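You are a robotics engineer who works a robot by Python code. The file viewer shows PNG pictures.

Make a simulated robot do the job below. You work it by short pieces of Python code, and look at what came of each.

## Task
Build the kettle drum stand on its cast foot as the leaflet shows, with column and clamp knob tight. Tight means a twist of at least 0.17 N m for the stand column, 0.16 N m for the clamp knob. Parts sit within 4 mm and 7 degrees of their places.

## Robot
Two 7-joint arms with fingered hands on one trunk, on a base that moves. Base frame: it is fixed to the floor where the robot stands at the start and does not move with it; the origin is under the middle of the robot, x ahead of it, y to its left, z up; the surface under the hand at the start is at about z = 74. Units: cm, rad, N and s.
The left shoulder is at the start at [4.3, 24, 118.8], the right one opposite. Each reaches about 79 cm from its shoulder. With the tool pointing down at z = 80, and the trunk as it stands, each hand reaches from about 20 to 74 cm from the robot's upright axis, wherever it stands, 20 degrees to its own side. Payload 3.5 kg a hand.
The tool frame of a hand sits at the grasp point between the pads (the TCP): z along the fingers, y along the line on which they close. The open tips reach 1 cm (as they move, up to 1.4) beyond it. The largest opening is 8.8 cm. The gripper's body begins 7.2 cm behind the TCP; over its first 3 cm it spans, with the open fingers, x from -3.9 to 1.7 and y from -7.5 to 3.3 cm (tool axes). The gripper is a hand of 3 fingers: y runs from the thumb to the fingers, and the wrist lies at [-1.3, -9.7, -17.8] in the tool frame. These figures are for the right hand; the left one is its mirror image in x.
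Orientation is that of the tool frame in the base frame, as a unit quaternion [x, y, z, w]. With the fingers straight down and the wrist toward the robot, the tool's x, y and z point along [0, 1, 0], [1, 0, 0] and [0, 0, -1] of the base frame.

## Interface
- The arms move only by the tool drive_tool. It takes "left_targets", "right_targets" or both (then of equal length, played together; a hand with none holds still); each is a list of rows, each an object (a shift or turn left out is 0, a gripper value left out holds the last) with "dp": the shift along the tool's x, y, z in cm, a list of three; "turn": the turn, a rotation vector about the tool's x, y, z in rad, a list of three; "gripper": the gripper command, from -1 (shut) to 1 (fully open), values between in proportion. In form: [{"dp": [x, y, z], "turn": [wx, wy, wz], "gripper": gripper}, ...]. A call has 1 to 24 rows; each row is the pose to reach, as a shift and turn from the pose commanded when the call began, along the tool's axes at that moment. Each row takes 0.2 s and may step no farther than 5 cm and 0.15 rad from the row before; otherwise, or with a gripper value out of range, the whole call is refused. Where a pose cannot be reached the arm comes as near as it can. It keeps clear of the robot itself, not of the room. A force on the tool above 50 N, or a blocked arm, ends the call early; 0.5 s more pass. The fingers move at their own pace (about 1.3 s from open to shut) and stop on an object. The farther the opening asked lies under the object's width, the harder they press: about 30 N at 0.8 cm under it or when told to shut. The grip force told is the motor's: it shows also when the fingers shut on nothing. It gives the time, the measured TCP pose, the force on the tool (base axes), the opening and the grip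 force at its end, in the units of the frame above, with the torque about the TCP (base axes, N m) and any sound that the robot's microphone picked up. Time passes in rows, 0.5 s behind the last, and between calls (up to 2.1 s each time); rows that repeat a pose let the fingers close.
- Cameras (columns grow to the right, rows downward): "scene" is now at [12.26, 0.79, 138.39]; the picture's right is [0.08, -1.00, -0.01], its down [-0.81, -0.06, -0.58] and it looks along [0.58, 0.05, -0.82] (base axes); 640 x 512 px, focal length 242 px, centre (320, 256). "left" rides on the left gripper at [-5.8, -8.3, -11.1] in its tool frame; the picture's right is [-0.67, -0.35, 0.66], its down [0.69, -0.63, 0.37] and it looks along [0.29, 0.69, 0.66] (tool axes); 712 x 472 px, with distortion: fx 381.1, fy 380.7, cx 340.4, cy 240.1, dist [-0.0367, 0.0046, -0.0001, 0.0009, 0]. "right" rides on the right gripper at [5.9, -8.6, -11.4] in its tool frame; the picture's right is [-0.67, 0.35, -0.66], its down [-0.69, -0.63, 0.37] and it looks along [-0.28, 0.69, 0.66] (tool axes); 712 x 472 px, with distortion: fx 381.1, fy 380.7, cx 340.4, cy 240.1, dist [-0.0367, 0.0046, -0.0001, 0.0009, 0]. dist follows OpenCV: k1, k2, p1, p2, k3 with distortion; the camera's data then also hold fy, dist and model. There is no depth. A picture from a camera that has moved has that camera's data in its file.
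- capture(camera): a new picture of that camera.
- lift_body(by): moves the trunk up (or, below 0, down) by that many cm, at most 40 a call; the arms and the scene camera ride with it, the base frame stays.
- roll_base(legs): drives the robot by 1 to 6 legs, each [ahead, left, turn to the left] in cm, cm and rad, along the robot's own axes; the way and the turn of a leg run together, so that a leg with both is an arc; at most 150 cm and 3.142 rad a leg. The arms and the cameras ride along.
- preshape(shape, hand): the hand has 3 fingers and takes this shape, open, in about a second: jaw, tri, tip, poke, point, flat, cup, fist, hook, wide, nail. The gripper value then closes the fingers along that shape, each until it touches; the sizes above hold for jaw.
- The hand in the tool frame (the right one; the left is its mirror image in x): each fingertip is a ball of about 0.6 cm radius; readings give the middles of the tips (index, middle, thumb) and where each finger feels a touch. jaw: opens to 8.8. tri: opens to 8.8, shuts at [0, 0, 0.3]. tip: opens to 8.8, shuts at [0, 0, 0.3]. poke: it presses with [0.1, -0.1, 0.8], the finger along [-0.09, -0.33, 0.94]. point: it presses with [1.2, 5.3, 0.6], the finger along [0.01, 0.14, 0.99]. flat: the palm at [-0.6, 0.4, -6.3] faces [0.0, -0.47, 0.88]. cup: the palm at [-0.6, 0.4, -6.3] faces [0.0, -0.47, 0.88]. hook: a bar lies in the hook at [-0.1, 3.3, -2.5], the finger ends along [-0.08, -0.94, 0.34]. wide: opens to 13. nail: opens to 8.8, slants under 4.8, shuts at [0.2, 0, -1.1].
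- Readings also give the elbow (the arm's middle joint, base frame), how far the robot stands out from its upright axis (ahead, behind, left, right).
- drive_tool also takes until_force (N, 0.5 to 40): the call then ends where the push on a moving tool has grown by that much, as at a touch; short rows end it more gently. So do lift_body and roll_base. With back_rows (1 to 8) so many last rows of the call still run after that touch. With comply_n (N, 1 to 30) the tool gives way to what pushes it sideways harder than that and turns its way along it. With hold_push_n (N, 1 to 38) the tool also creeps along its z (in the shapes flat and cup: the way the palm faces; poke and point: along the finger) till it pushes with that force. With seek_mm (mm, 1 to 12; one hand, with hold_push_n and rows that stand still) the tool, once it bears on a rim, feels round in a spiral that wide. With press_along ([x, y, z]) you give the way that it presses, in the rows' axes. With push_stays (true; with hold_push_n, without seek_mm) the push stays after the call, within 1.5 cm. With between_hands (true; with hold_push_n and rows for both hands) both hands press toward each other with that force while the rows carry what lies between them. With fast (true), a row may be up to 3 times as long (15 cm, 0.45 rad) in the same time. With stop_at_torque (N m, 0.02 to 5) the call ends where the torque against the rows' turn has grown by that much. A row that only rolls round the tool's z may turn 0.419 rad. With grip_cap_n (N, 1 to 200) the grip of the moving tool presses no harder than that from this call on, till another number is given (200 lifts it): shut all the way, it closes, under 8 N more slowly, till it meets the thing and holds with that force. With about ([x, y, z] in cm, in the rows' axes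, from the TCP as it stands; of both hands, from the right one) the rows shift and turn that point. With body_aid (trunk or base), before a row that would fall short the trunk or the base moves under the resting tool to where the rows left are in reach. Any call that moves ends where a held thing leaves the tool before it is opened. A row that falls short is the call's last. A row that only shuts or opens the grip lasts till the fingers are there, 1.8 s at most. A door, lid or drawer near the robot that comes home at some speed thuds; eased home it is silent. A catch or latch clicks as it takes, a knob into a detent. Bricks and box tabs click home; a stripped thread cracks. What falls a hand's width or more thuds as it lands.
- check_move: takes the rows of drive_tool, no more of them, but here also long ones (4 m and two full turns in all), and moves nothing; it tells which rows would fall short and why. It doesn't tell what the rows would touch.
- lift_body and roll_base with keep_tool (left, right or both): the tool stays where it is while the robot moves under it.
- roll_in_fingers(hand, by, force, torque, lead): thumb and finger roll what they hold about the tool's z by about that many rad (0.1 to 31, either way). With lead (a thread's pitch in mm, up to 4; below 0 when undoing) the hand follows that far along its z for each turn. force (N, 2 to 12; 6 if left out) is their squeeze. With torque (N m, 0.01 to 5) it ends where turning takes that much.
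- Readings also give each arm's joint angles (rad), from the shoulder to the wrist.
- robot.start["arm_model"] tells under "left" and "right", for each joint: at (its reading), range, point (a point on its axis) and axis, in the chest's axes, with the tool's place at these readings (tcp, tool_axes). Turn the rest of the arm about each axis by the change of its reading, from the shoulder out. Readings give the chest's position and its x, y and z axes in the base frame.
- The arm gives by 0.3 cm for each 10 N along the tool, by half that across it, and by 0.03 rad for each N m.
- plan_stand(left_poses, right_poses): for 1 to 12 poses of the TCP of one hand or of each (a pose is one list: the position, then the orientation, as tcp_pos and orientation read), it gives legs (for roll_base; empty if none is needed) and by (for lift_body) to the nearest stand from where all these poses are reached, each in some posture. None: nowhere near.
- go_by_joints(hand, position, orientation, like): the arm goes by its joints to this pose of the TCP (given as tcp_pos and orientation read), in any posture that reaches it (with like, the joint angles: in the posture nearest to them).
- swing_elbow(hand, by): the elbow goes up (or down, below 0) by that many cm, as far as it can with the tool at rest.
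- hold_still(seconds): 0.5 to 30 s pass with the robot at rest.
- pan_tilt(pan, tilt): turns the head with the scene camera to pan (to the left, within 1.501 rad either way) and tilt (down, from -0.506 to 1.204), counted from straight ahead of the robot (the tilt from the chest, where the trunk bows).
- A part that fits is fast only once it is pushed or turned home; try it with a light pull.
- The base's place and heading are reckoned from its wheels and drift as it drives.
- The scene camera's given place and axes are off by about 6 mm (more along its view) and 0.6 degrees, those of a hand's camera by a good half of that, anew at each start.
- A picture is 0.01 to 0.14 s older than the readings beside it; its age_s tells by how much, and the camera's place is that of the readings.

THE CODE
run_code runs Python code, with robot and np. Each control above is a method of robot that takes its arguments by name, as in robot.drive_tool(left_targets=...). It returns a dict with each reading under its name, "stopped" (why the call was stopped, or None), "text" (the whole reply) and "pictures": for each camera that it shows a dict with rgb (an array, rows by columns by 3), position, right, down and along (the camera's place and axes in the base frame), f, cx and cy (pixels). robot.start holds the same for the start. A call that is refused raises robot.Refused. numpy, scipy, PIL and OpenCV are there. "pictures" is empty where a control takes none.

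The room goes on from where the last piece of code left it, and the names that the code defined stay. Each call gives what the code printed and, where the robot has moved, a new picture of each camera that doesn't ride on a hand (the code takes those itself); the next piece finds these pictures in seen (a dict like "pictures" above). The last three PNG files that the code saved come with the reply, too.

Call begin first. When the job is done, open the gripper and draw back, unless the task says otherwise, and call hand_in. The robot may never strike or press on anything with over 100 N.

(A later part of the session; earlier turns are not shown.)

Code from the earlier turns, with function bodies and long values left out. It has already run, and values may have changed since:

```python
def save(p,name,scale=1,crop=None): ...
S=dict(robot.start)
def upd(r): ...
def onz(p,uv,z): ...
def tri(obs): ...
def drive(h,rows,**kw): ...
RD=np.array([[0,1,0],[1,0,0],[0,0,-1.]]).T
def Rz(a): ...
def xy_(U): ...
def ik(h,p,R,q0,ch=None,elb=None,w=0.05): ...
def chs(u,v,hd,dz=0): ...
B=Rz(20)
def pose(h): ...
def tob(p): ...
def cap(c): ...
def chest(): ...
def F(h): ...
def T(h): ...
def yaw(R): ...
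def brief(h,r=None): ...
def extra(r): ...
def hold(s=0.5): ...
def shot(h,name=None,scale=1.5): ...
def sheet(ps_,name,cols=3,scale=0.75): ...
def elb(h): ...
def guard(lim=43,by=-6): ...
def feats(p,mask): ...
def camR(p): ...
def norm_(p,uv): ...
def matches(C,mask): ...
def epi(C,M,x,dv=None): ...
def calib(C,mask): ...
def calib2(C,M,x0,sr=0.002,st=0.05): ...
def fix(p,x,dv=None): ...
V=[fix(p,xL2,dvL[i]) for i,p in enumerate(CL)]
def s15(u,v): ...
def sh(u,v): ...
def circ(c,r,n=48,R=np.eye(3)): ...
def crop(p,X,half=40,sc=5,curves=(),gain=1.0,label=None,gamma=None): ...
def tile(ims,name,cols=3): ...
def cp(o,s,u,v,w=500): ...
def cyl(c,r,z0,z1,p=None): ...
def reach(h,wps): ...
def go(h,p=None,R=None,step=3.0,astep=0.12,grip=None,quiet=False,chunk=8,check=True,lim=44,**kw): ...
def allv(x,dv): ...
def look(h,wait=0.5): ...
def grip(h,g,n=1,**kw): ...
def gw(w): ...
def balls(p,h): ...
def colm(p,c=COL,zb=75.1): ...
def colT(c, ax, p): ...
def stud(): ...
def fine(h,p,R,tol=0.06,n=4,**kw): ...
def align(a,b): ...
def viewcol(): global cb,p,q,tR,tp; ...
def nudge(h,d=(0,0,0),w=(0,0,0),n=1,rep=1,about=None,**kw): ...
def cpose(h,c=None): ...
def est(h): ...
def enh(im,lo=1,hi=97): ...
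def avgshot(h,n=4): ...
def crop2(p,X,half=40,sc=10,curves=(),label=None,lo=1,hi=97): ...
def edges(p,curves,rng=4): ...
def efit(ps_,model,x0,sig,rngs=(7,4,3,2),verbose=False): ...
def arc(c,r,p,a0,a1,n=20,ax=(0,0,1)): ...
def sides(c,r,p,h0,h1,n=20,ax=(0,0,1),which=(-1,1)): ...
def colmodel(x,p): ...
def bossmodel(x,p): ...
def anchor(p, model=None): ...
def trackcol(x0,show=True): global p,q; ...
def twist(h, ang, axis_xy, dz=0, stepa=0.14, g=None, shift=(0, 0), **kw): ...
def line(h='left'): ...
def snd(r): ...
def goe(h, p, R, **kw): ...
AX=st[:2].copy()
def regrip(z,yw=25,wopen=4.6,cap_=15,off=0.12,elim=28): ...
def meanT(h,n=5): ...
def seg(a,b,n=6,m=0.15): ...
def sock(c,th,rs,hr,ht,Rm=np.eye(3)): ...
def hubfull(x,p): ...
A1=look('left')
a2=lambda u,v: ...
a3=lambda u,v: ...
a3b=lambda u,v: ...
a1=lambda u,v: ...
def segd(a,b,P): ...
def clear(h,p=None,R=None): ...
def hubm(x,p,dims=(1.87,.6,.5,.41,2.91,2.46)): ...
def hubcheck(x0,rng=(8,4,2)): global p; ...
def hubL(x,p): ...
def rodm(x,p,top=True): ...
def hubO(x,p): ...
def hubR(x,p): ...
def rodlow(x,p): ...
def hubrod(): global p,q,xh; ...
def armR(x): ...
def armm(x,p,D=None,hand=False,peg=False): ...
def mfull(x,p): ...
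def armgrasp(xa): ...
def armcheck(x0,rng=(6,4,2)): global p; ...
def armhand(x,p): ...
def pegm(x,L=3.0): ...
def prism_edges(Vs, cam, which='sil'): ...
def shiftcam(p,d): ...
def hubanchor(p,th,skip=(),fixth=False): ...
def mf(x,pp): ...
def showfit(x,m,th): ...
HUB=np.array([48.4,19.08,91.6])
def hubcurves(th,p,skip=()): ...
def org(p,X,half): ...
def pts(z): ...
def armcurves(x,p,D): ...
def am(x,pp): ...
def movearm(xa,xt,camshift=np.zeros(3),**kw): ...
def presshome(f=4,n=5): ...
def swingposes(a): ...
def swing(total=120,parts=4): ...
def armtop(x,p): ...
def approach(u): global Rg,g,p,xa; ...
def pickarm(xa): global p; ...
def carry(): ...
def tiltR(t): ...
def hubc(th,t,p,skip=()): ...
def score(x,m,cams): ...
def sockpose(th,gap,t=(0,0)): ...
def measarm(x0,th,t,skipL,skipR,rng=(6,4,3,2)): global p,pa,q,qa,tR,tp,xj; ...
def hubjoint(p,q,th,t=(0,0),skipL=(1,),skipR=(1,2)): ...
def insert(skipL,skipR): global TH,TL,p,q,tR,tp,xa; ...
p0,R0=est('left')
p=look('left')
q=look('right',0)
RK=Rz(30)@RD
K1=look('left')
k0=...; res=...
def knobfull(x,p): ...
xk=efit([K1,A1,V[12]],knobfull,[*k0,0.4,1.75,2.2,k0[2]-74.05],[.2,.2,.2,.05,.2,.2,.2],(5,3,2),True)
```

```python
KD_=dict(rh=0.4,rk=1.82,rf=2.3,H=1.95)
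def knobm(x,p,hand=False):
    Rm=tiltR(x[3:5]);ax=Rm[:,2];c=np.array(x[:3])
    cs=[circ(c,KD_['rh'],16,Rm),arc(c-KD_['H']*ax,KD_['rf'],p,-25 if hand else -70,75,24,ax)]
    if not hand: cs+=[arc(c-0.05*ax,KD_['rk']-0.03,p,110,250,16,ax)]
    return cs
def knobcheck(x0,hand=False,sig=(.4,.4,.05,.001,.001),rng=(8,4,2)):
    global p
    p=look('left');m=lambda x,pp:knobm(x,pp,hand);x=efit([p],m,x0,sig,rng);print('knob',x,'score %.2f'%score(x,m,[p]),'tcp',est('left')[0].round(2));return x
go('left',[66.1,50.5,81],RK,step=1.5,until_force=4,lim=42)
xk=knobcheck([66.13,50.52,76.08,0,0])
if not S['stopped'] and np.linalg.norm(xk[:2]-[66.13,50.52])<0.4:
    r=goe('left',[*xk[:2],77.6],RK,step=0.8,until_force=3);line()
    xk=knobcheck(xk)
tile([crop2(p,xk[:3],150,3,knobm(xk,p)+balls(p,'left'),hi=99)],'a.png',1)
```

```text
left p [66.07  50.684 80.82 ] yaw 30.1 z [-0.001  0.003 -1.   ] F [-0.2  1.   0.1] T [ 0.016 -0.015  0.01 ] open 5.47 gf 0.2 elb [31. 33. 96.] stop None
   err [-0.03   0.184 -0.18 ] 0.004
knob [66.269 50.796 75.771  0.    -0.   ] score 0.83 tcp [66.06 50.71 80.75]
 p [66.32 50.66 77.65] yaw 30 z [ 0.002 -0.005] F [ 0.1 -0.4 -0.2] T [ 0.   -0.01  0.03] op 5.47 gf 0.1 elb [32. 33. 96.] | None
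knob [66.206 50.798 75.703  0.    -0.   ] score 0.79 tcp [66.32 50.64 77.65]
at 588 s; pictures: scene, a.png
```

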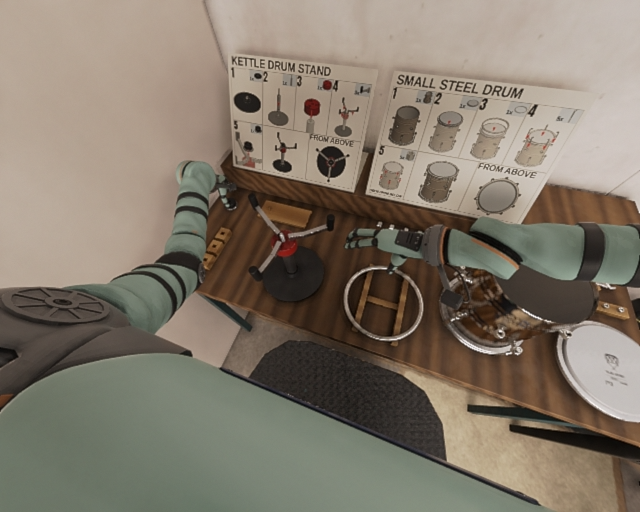

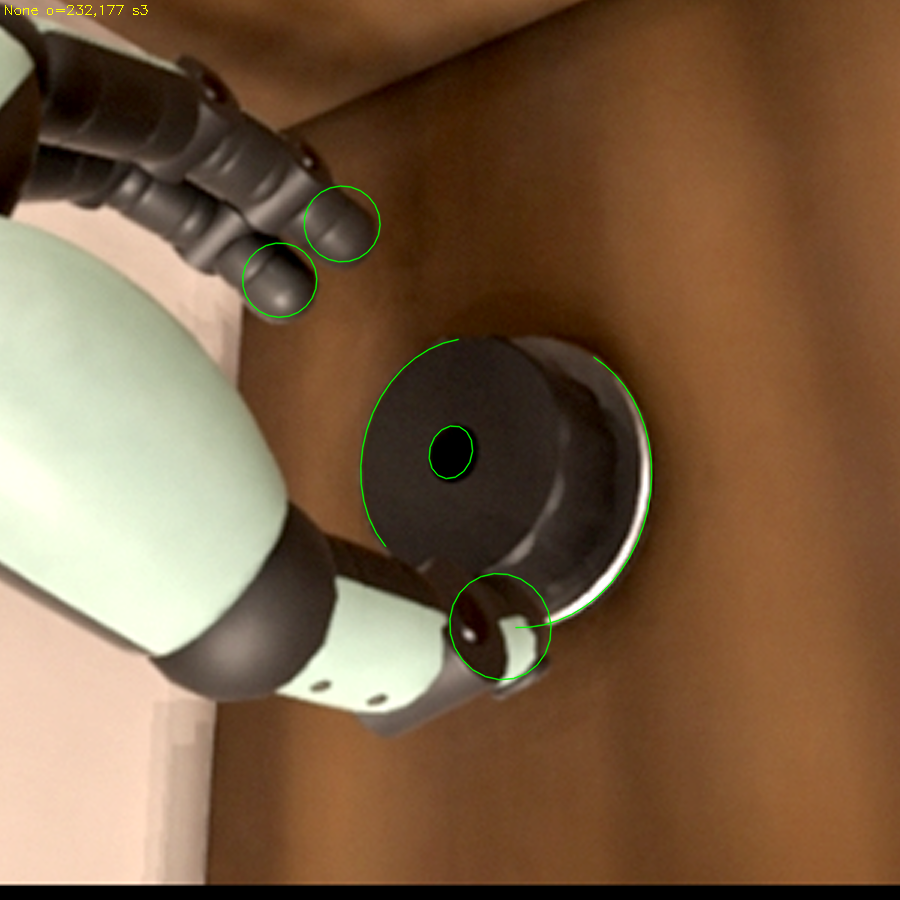

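```python
K2=p
k1,res=tri([(K2,cp((232,177),3,453,453,900)),(K1,cp((384,278),7,273,296,630)),(A1,cp((331,278),9,286,335,630)),(V[12],cp((338,316),9,952,313,630)),(V[7],cp((300,413),9,1538,300,630))]);print(k1,res)
def kf(x,p):
    c=np.array(x[:3]);rh,rk,rf,H=x[3:7]
    return [circ(c,rh,16),arc(c-[0,0,0.05],rk-0.03,p,110,250,16),arc(c-[0,0,H],rf,p,-60,70,24)]
for c in(K1,K2): print(efit([c],kf,[*k1,0.4,1.8,2.25,1.9],[.2,.2,.001,.05,.2,.2,.2],(5,3,2),True))
xf=efit([K2],kf,[*k1,0.4,1.8,2.25,1.9],[.2,.2,.001,.05,.2,.2,.2],(5,3,2));KD_.update(zip(['rh','rk','rf','H'],xf[3:]))
r=goe('left',[*xf[:2],75.6],RK,step=0.5,until_force=3);line()
xk=knobcheck([*xf[:3],0,0],True)
tile([crop2(p,xk[:3],150,3,knobm(xk,p)+balls(p,'left'),hi=99)],'a.png',1)
```

```text
[66.095 50.491 76.091] [0.04, 0.04, 0.14, 0.04, 0.1]
  fit med 0.03
[66.136 50.506 76.091  0.395  1.856  2.259  1.815]
  fit med 0.03
[66.059 50.479 76.091  0.405  1.815  2.265  1.709]
 p [66.13 50.61 75.64] yaw 30 z [-0.004  0.003] F [0.2 0.4 0.7] T [ 0.04 -0.02  0.  ] op 5.47 gf 0.0 elb [32. 33. 96.] | None
knob [66.172 50.574 76.096 -0.    -0.   ] score 0.96 tcp [66.14 50.6  75.64]
at 590 s; pictures: scene, a.png
```

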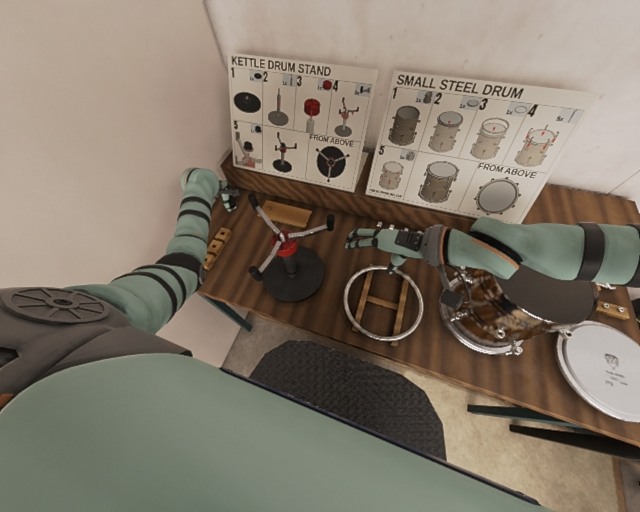

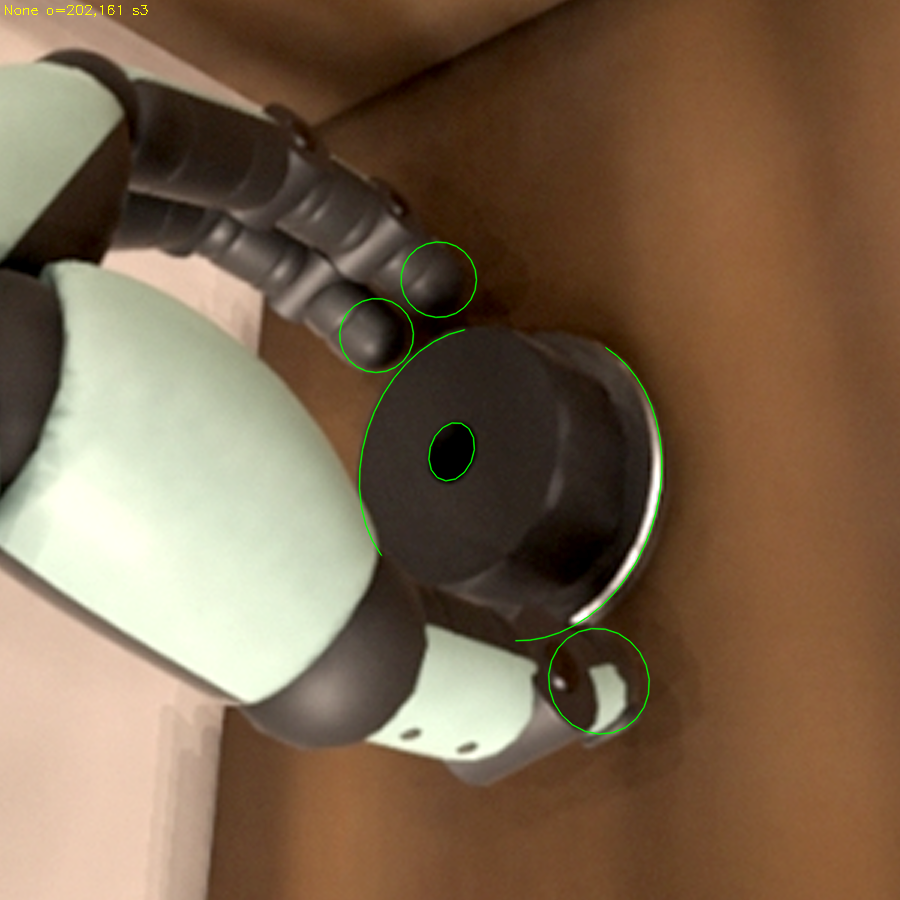

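```python
r=drive('left',[{'gripper':gw(w)} for w in (5.0,4.6,4.2,3.9,3.6,3.3,3.0)]+[{'gripper':-1}]*3,grip_cap_n=13);line();print(r['left_touch'])
r=nudge('left',(0,0,2),n=4,until_force=8);line()
if not r['stopped']:
    r=nudge('left',(-1,-1.5,4),n=4);r=hold(0.8);line();print(r['left_touch'],r['left_mean force'])
tp,tR=est('left')
xk=knobcheck([*(tp+[0,0,0.45]),0,0],True,(.3,.3,.1,.05,.05));tp,tR=cpose('left');knT=tR.T@(xk[:3]-tp);print(knT)
tile([crop2(p,xk[:3],150,3,knobm(xk,p)+balls(p,'left'),hi=99)],'a.png',1)
```

```text
p [66.15 50.64 75.64] yaw 30 z [-0.003  0.003] F [-0.1  0.7 -0.9] T [-0.04  0.01 -0.01] op 3.1 gf 12.4 elb [32. 33. 97.] | None
[[-0.7, 1.88, 0.24], [0.46, 1.89, 0.3], [0.02, -1.7, 0.2]]
 p [66.09 50.63 77.7 ] yaw 30 z [-0.001  0.001] F [ 0.3 -0.6 -0.3] T [ 0.02 -0.   -0.03] op 3.1 gf 13.1 elb [31. 33. 96.] | None
 p [65.03 49.21 81.64] yaw 30 z [-0.003  0.004] F [ 1.2 -0.5 -1. ] T [ 0.04 -0.01 -0.02] op 3.08 gf 13.3 elb [31. 32. 95.] | None
[[-0.52, 1.94, 0.28], [0.56, 1.89, 0.29], [0.02, -1.64, 0.22]] [0.03, -0.35, -0.45]
knob [65.255 49.576 81.694  0.018 -0.091] score 0.80 tcp [65.03 49.21 81.64]
[ 0.156  0.384 -0.057]
at 597 s; pictures: scene, a.png
```

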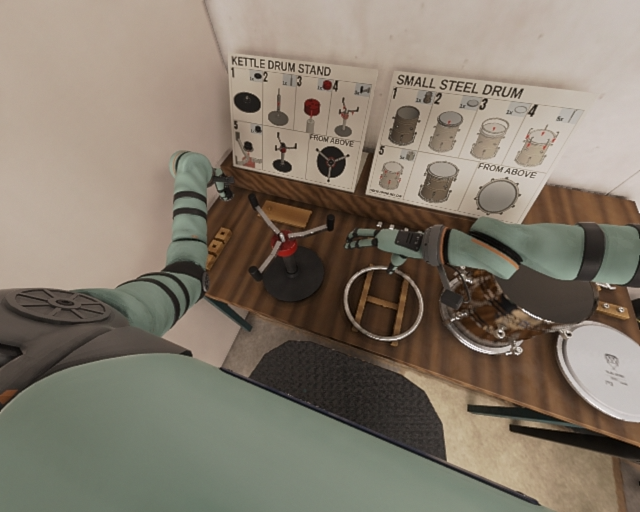

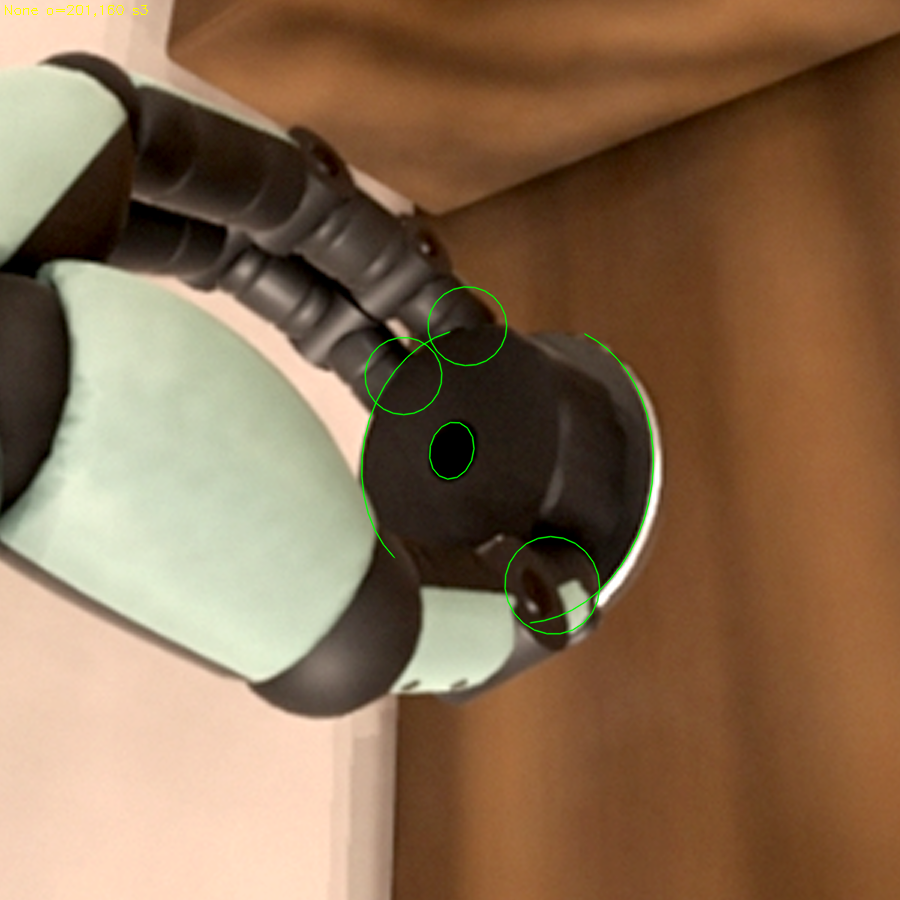

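```python
knT=np.array([0,0.06,-0.46])
go('left',[61,45,92],Rz(15)@RD,step=2,quiet=True,lim=42)
go('left',[54,37,102],Rz(-20)@RD,step=2,lim=42)
r=upd(robot.lift_body(by=8,keep_tool='both'));print(r['stopped']);extra(r);brief('left');brief('right');print(chest(),S['left_joint angles'],S['right_joint angles'])
for yw in(25,0,-50,-95): print(yw,clear('left',[*AX,95],Rz(yw)@RD))
print(reach('left',[([50,25,102],Rz(0)@RD),([*AX,100],Rz(15)@RD),([*AX,95],Rz(15)@RD),([*AX,95],Rz(-40)@RD),([*AX,95],Rz(-105)@RD)]))
```

```text
left p [ 53.946  37.183 102.09 ] yaw -20.3 z [-0.004 -0.001 -1.   ] F [ 0.7 -0.2 -0.6] T [-0.003 -0.022  0.02 ] open 3.08 gf 12.9 elb [26. 40. 99.] stop None
   err [-0.054  0.183  0.09 ] 0.007
None
   | left_touch: [[-0.65, 1.9, 0.31], [0.51, 1.86, 0.3], [-0.07, -1.74, 0.25]]
left p [ 53.933  37.189 102.09 ] yaw -20.2 z [-0.006 -0.006 -1.   ] F [-0.7 -0.2 -0.6] T [-0.005 -0.044 -0.01 ] open 3.04 gf 13.1 elb [ 25.  32. 102.] stop None
right p [47.673 -0.931 95.88 ] yaw 84.0 z [ 0.039  0.403 -0.914] F [ 0.4 -0.7 -0.5] T [ 0.001 -0.032  0.01 ] open 8.55 gf 0.0 elb [ 42. -41. 123.] stop None
(array([  9.828,  -3.319, 127.14 ]), array([[ 0.999, -0.004,  0.035],
       [ 0.004,  1.   ,  0.001],
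       [-0.035, -0.001,  0.999]])) [0.326, 0.377, 0.569, 1.929, 1.532, -2.328, 0.342] [1.286, 0.812, -1.751, 1.911, -2.321, -0.002, -2.738]
25 {'fore': np.float64(11.9), 'hand': np.float64(9.9), 'cam': np.float64(13.5), 'elb': array([16., 21., 97.]), 'q': array([ 0.01,  0.03, -0.19,  2.28,  0.38, -2.11,  1.22])}
0 {'fore': np.float64(12.2), 'hand': np.float64(9.9), 'cam': np.float64(11.0), 'elb': array([15., 22., 97.]), 'q': array([-0.01,  0.06, -0.05,  2.31,  0.67, -1.97,  0.72])}
-50 {'fore': np.float64(11.8), 'hand': np.float64(9.9), 'cam': np.float64(9.1), 'elb': array([19., 24., 98.]), 'q': array([ 0.12,  0.09,  0.21,  2.13,  1.47, -2.27,  0.07])}
-95 {'fore': np.float64(13.5), 'hand': np.float64(9.9), 'cam': np.float64(13.6), 'elb': array([ 25.,  31., 101.]), 'q': array([ 0.29,  0.36,  0.07,  1.84,  2.14, -2.57, -0.17])}
(True, 'every row is in reach')
at 602 s; pictures: scene
```

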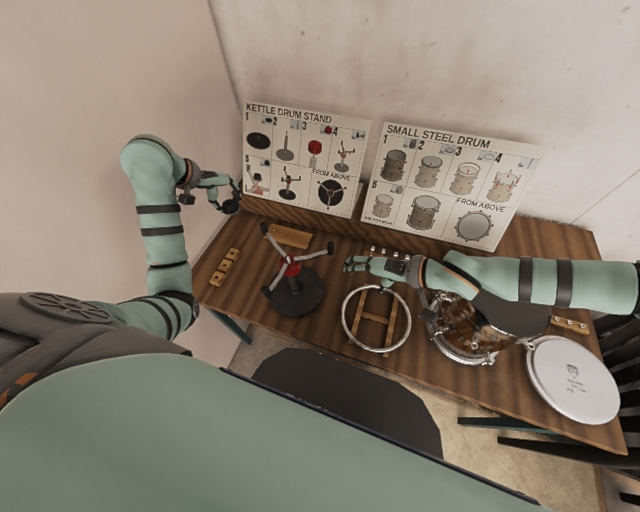

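```python
RN=Rz(15)@RD
go('left',[50,25,102.5],RD,step=2,quiet=True,until_force=5)
go('left',[48.4,19.05,98.6],RN,step=1.5,until_force=4)
hold(0.5);p=avgshot('left',2);q=avgshot('right',2);tp,tR=est('left')
def kn_all(x,p):
    Rm=tiltR(x[3:5]);c=np.array(x[:3]);ax=Rm[:,2];return [circ(c,.4,24,Rm),circ(c,1.81,48,Rm),circ(c-1.7*ax,2.27,48,Rm),circ(c-2.05*ax,2.27,48,Rm)]
def rod_all(c): return cyl(c,0.39,91.6,94.2)
xk=np.r_[tp+tR@knT,0,0]
tile([crop2(p,[*AX,96],100,5,kn_all(xk,p)+rod_all(HUB),hi=99),crop2(q,[*AX,95.5],62,8,kn_all(xk,q)+rod_all(HUB),hi=99)[:992,:992].copy() if False else crop2(q,[*AX,95.5],50,10,kn_all(xk,q)+rod_all(HUB),hi=99)],'a.png',2)
```

```text
left p [48.525 19.066 98.59 ] yaw 14.9 z [ 0.001  0.002 -1.   ] F [-0.2  1.   0.5] T [0.009 0.003 0.   ] open 3.04 gf 13.1 elb [18. 26. 98.] stop None
   err [ 0.125  0.016 -0.01 ] 0.003
at 612 s; pictures: scene, a.png
```

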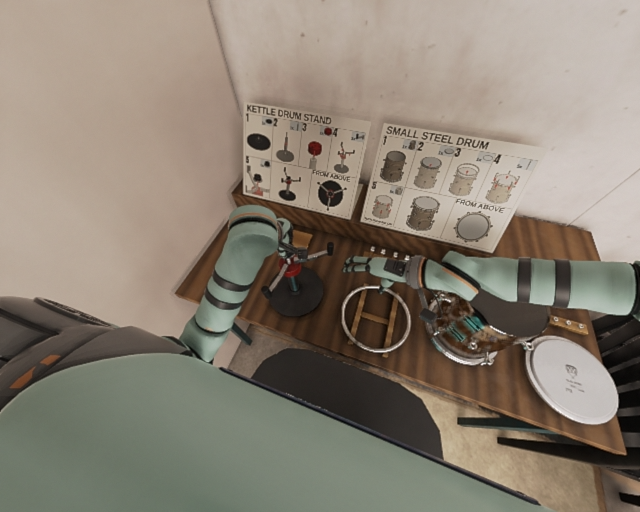

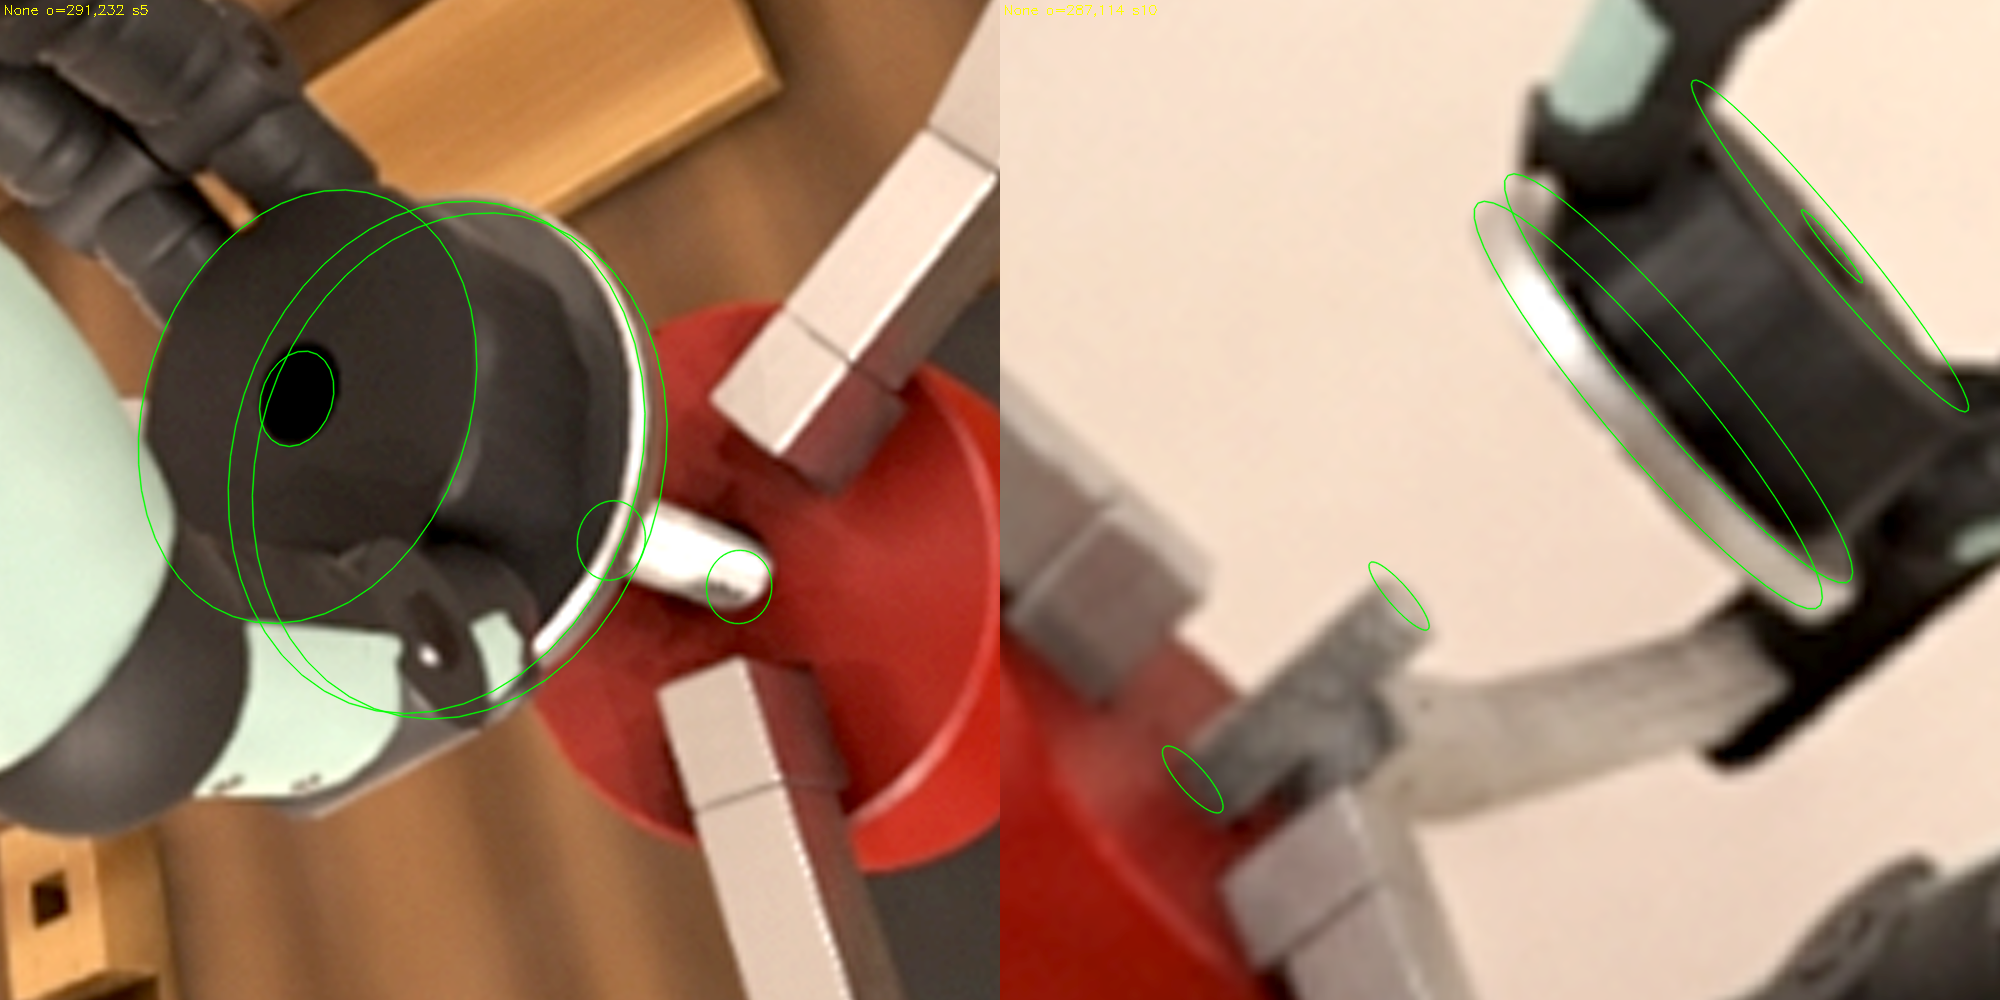

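```python
oL=org(p,[*AX,96],100);oR=org(q,[*AX,95.5],50)
kt=tri([(p,cp(oL,5,301,392,1000)),(q,cp(oR,10,1832,260,1000))]);rb=tri([(p,cp(oL,5,738,573,1000)),(q,cp(oR,10,1203,790,1000))]);print(kt,rb,tp)
def rodfit(x,p):
    c=np.array(x[:3])  # rod base on the hub
    if p['cam']=='left': return sides(c,0.39,p,0.2,1.4,8)+[arc(c,0.39,p,-70,70,8),arc(c,2.9,p,-30,40,12)]
    return sides(c,0.39,p,0.6,2.3,8,which=(-1,))+sides(c,0.39,p,1.7,2.3,5,which=(1,))+[arc(c+[0,0,2.55],0.34,p,130,230,6)]+sides(c,1.4,p,-10,-4,12)
def knfit(x,p):
    Rm=tiltR(x[3:5]);c=np.array(x[:3]);ax=Rm[:,2]
    if p['cam']=='left': return [circ(c,.4,16,Rm),arc(c-2.05*ax,2.27,p,-25,30,14,ax)]
    return [arc(c-2.05*ax,2.25,p,-70,70,30,ax),arc(c,1.78,p,140,220,12,ax)]+sides(c,2.28,p,-2.0,-1.7,3,ax)
xr=efit([p,q],rodfit,rb[0],[.15,.15,.15],(3,2,2),True);xk=efit([p,q],knfit,[*kt[0],0,0],[.15,.15,.15,.03,.03],(3,2,2),True);print(xr,xk)
tile([crop2(p,[*AX,96],100,5,knfit(xk,p)+rodfit(xr,p),hi=99),crop2(q,[*AX,95.5],50,10,knfit(xk,q)+rodfit(xr,q),hi=99)],'a.png',2)
```

```text
(array([48.684, 18.997, 99.006]), [0.01, 0.01]) (array([48.528, 19.029, 91.613]), [0.0, 0.0]) [48.544 18.99  98.624]
  fit med 0.26
  fit med 0.23
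[48.524 19.039 91.657] [48.718 19.078 98.97  -0.017 -0.002]
at 612 s; pictures: a.png
```

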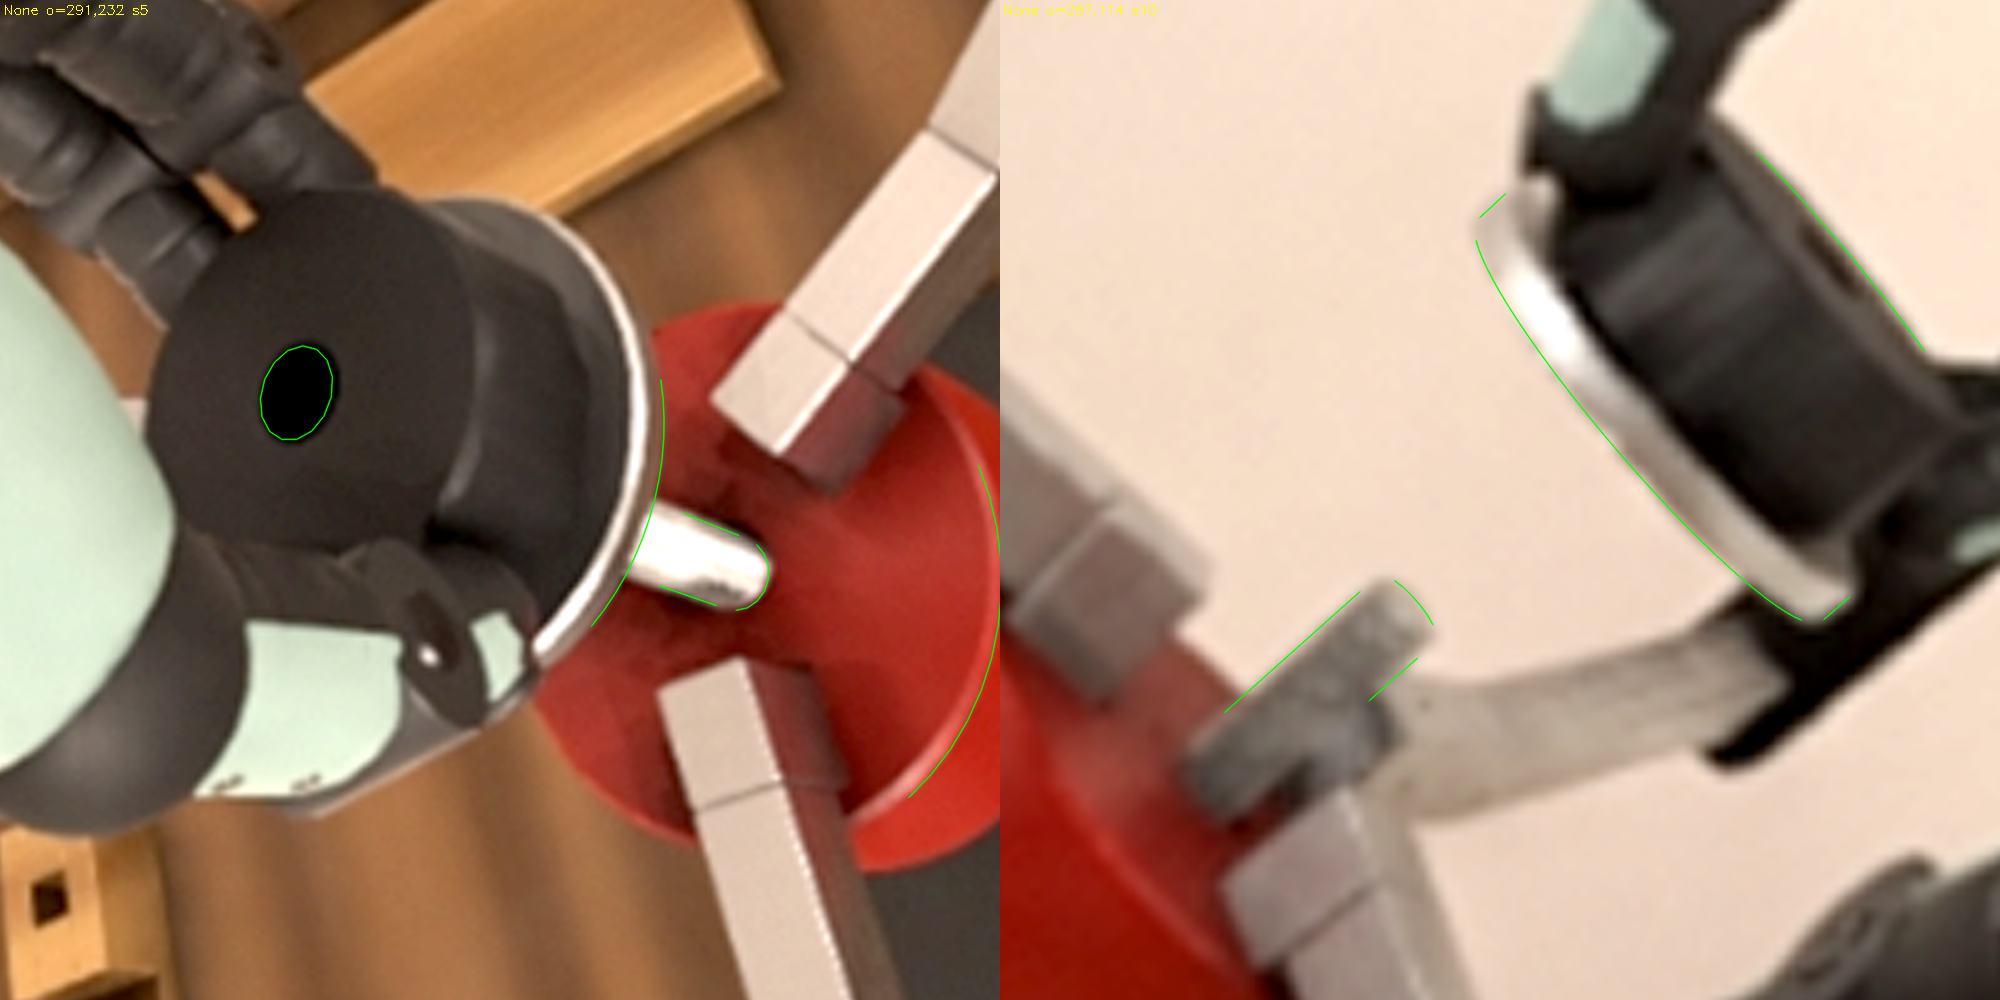

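```python
nudge('left',(-0.18,0.0,-2.15),n=4,until_force=3)
hold(0.5);p=avgshot('left',2);q=avgshot('right',2);tp,tR=est('left')
xr2=efit([q],rodfit,xr,[.15,.005,.15],(3,2,2));xk2=efit([q],knfit,xk+[-0.18,0,-2.15,0,0],[.15,.005,.15,.001,.03],(3,2,2));print('right cam',xk2[:3]-xr2,tp)
tile([crop2(p,[*AX,95],100,5,hi=99),crop2(q,[*AX,94.5],50,10,knfit(xk2,q)+rodfit(xr2,q),hi=99)],'c.png',2)
du=xr2[0]-xk2[0]
if abs(du)<0.2:
    if abs(du)>0.04: nudge('left',(du,0,0))
    z0=est('left')[0][2]
    r=nudge('left',(0,0,-2.0),n=14,until_force=3.5);line();print('down',z0-est('left')[0][2]);snd(r)
    hold(0.5);p=avgshot('left',2);q=avgshot('right',2)
    tile([crop2(p,[*AX,95],100,5,hi=99),crop2(q,[*AX,94.5],50,10,hi=99)],'a.png',2)
```

```text
right cam [-0.082  0.039  5.32 ] [48.174 18.944 96.446]
 p [48.29 19.04 95.24] yaw 16 z [0.003 0.003] F [0.8 1.3 0.6] T [ 0.03 -0.04  0.06] op 3.14 gf 12.8 elb [16. 28. 98.] | stopped in row 11 (left hand): the force on the tool changed by as much as was asked; the commanded pose now lies on the row's line, as far along as the tool got
down 1.0961013173699712
   | left joints allow a turn about the tool's z of: [5.585, -0.698]
at 618 s; pictures: scene, c.png, a.png
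```

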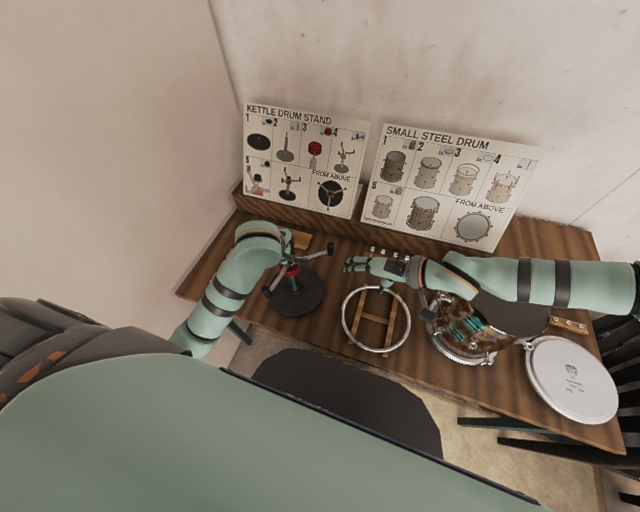

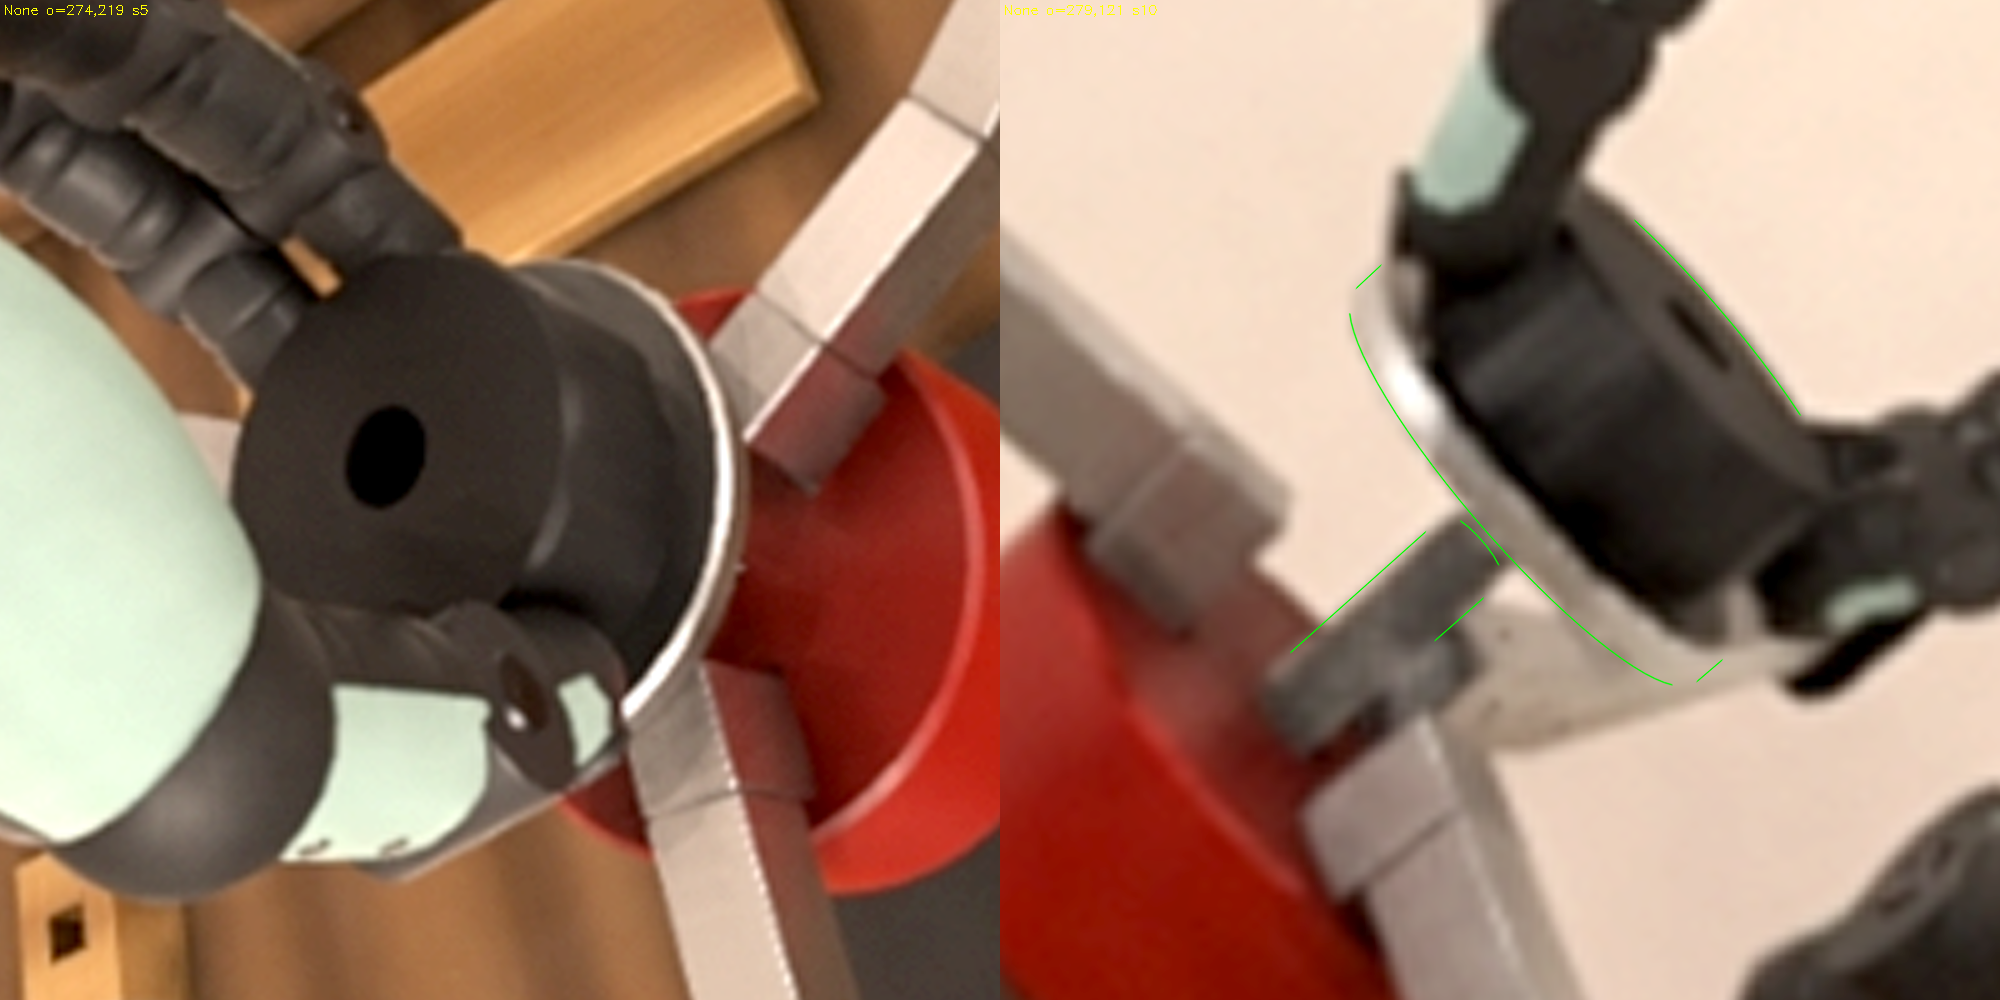

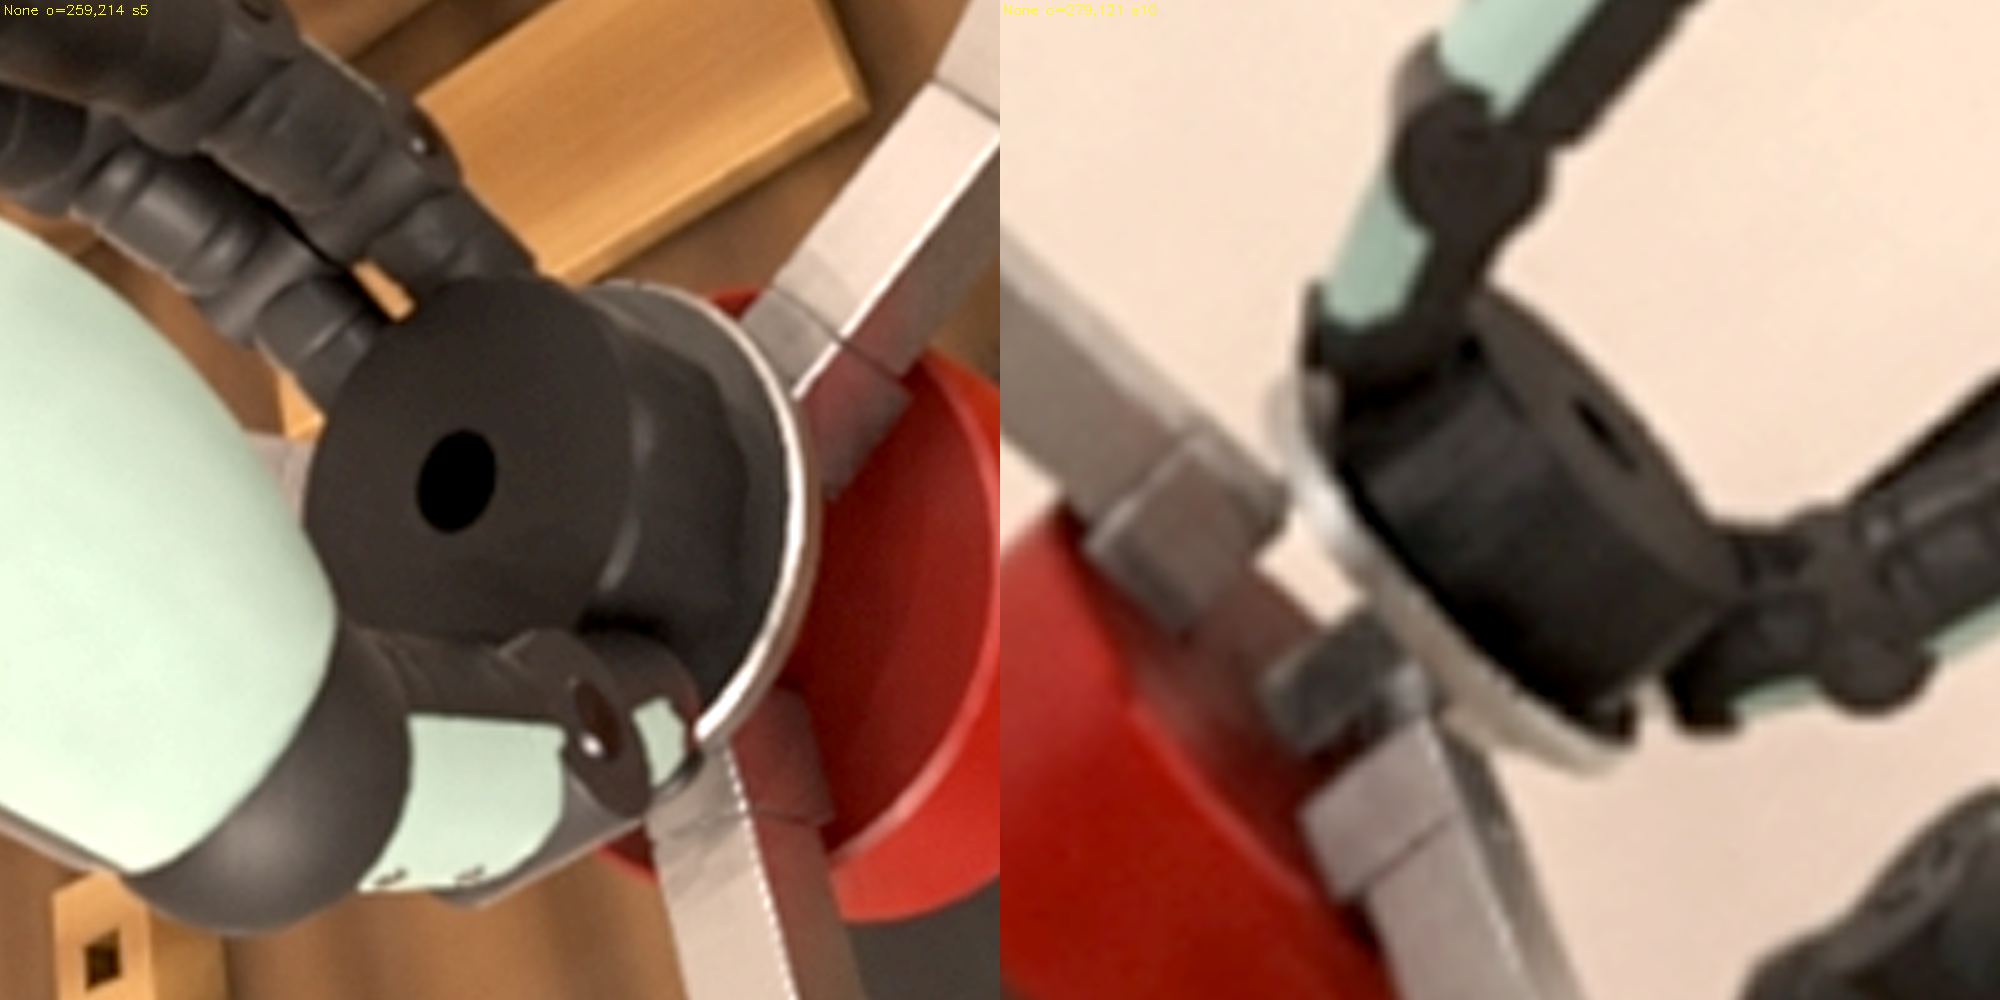

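```python
AX=np.array([48.41,19.07])
r=drive('left',[{'gripper':-1}]*5,hold_push_n=3,grip_cap_n=15);line();snd(r)
for i in range(3):
    r=twist('left',0.7,AX,hold_push_n=3,stop_at_torque=0.10);line();snd(r)
    if r['stopped'] or elb('left')[1]>45: break
r=hold(0.6);print(B@r['left_mean force']);z0=est('left')[0][2]
r=nudge('left',(0,0,0.35),n=3,rep=3);line();print(B@r['left_mean force'],est('left')[0][2]-z0)
r=nudge('left',(0,0,-0.25),n=2,rep=3);line();print(B@r['left_mean force'])
p=avgshot('left',2);q=avgshot('right',2)
tile([crop2(p,[*AX,95],100,5,hi=99),crop2(q,[*AX,94.5],50,10,hi=99)],'a.png',2)
```

```text
p [48.3  19.04 95.21] yaw 15 z [0.002 0.003] F [0.4 1.3 1.4] T [-0.03 -0.   -0.06] op 3.13 gf 14.7 elb [16. 28. 98.] | None
   | left joints allow a turn about the tool's z of: [5.585, -0.698]
 p [48.29 19.11 95.11] yaw -25 z [ 0.005 -0.003] F [0.6 0.7 2.2] T [0.   0.02 0.03] op 3.13 gf 14.8 elb [ 17.  38. 103.] | None
   | left joints allow a turn about the tool's z of: [4.887, -1.396]
 p [48.38 18.98 95.12] yaw -65 z [ 0.003 -0.008] F [-0.4  1.9  2.9] T [0.   0.02 0.  ] op 3.13 gf 15.5 elb [ 21.  42. 107.] | None
   | left joints allow a turn about the tool's z of: [4.189, -2.269]
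 p [48.45 19.15 95.12] yaw -105 z [-0.005 -0.007] F [1.6 0.4 2. ] T [ 0.01 -0.02  0.08] op 3.15 gf 15.7 elb [ 27.  42. 110.] | None
   | left joints allow a turn about the tool's z of: [3.491, -2.967]
[2.66  0.585 2.04 ]
 p [48.46 19.22 95.11] yaw -105 z [-0.006 -0.006] F [ 1.3 -0.4 -3.1] T [0.03 0.02 0.  ] op 3.11 gf 14.8 elb [ 27.  42. 110.] | None
[ 1.031 -1.019 -3.68 ] -0.008823348134185949
 p [48.44 19.21 95.06] yaw -105 z [-0.006 -0.006] F [2.  0.2 0.3] T [0.02 0.02 0.05] op 3.11 gf 15.0 elb [ 27.  42. 110.] | None
[ 1.704 -0.093  0.12 ]
at 626 s; pictures: scene, a.png
```

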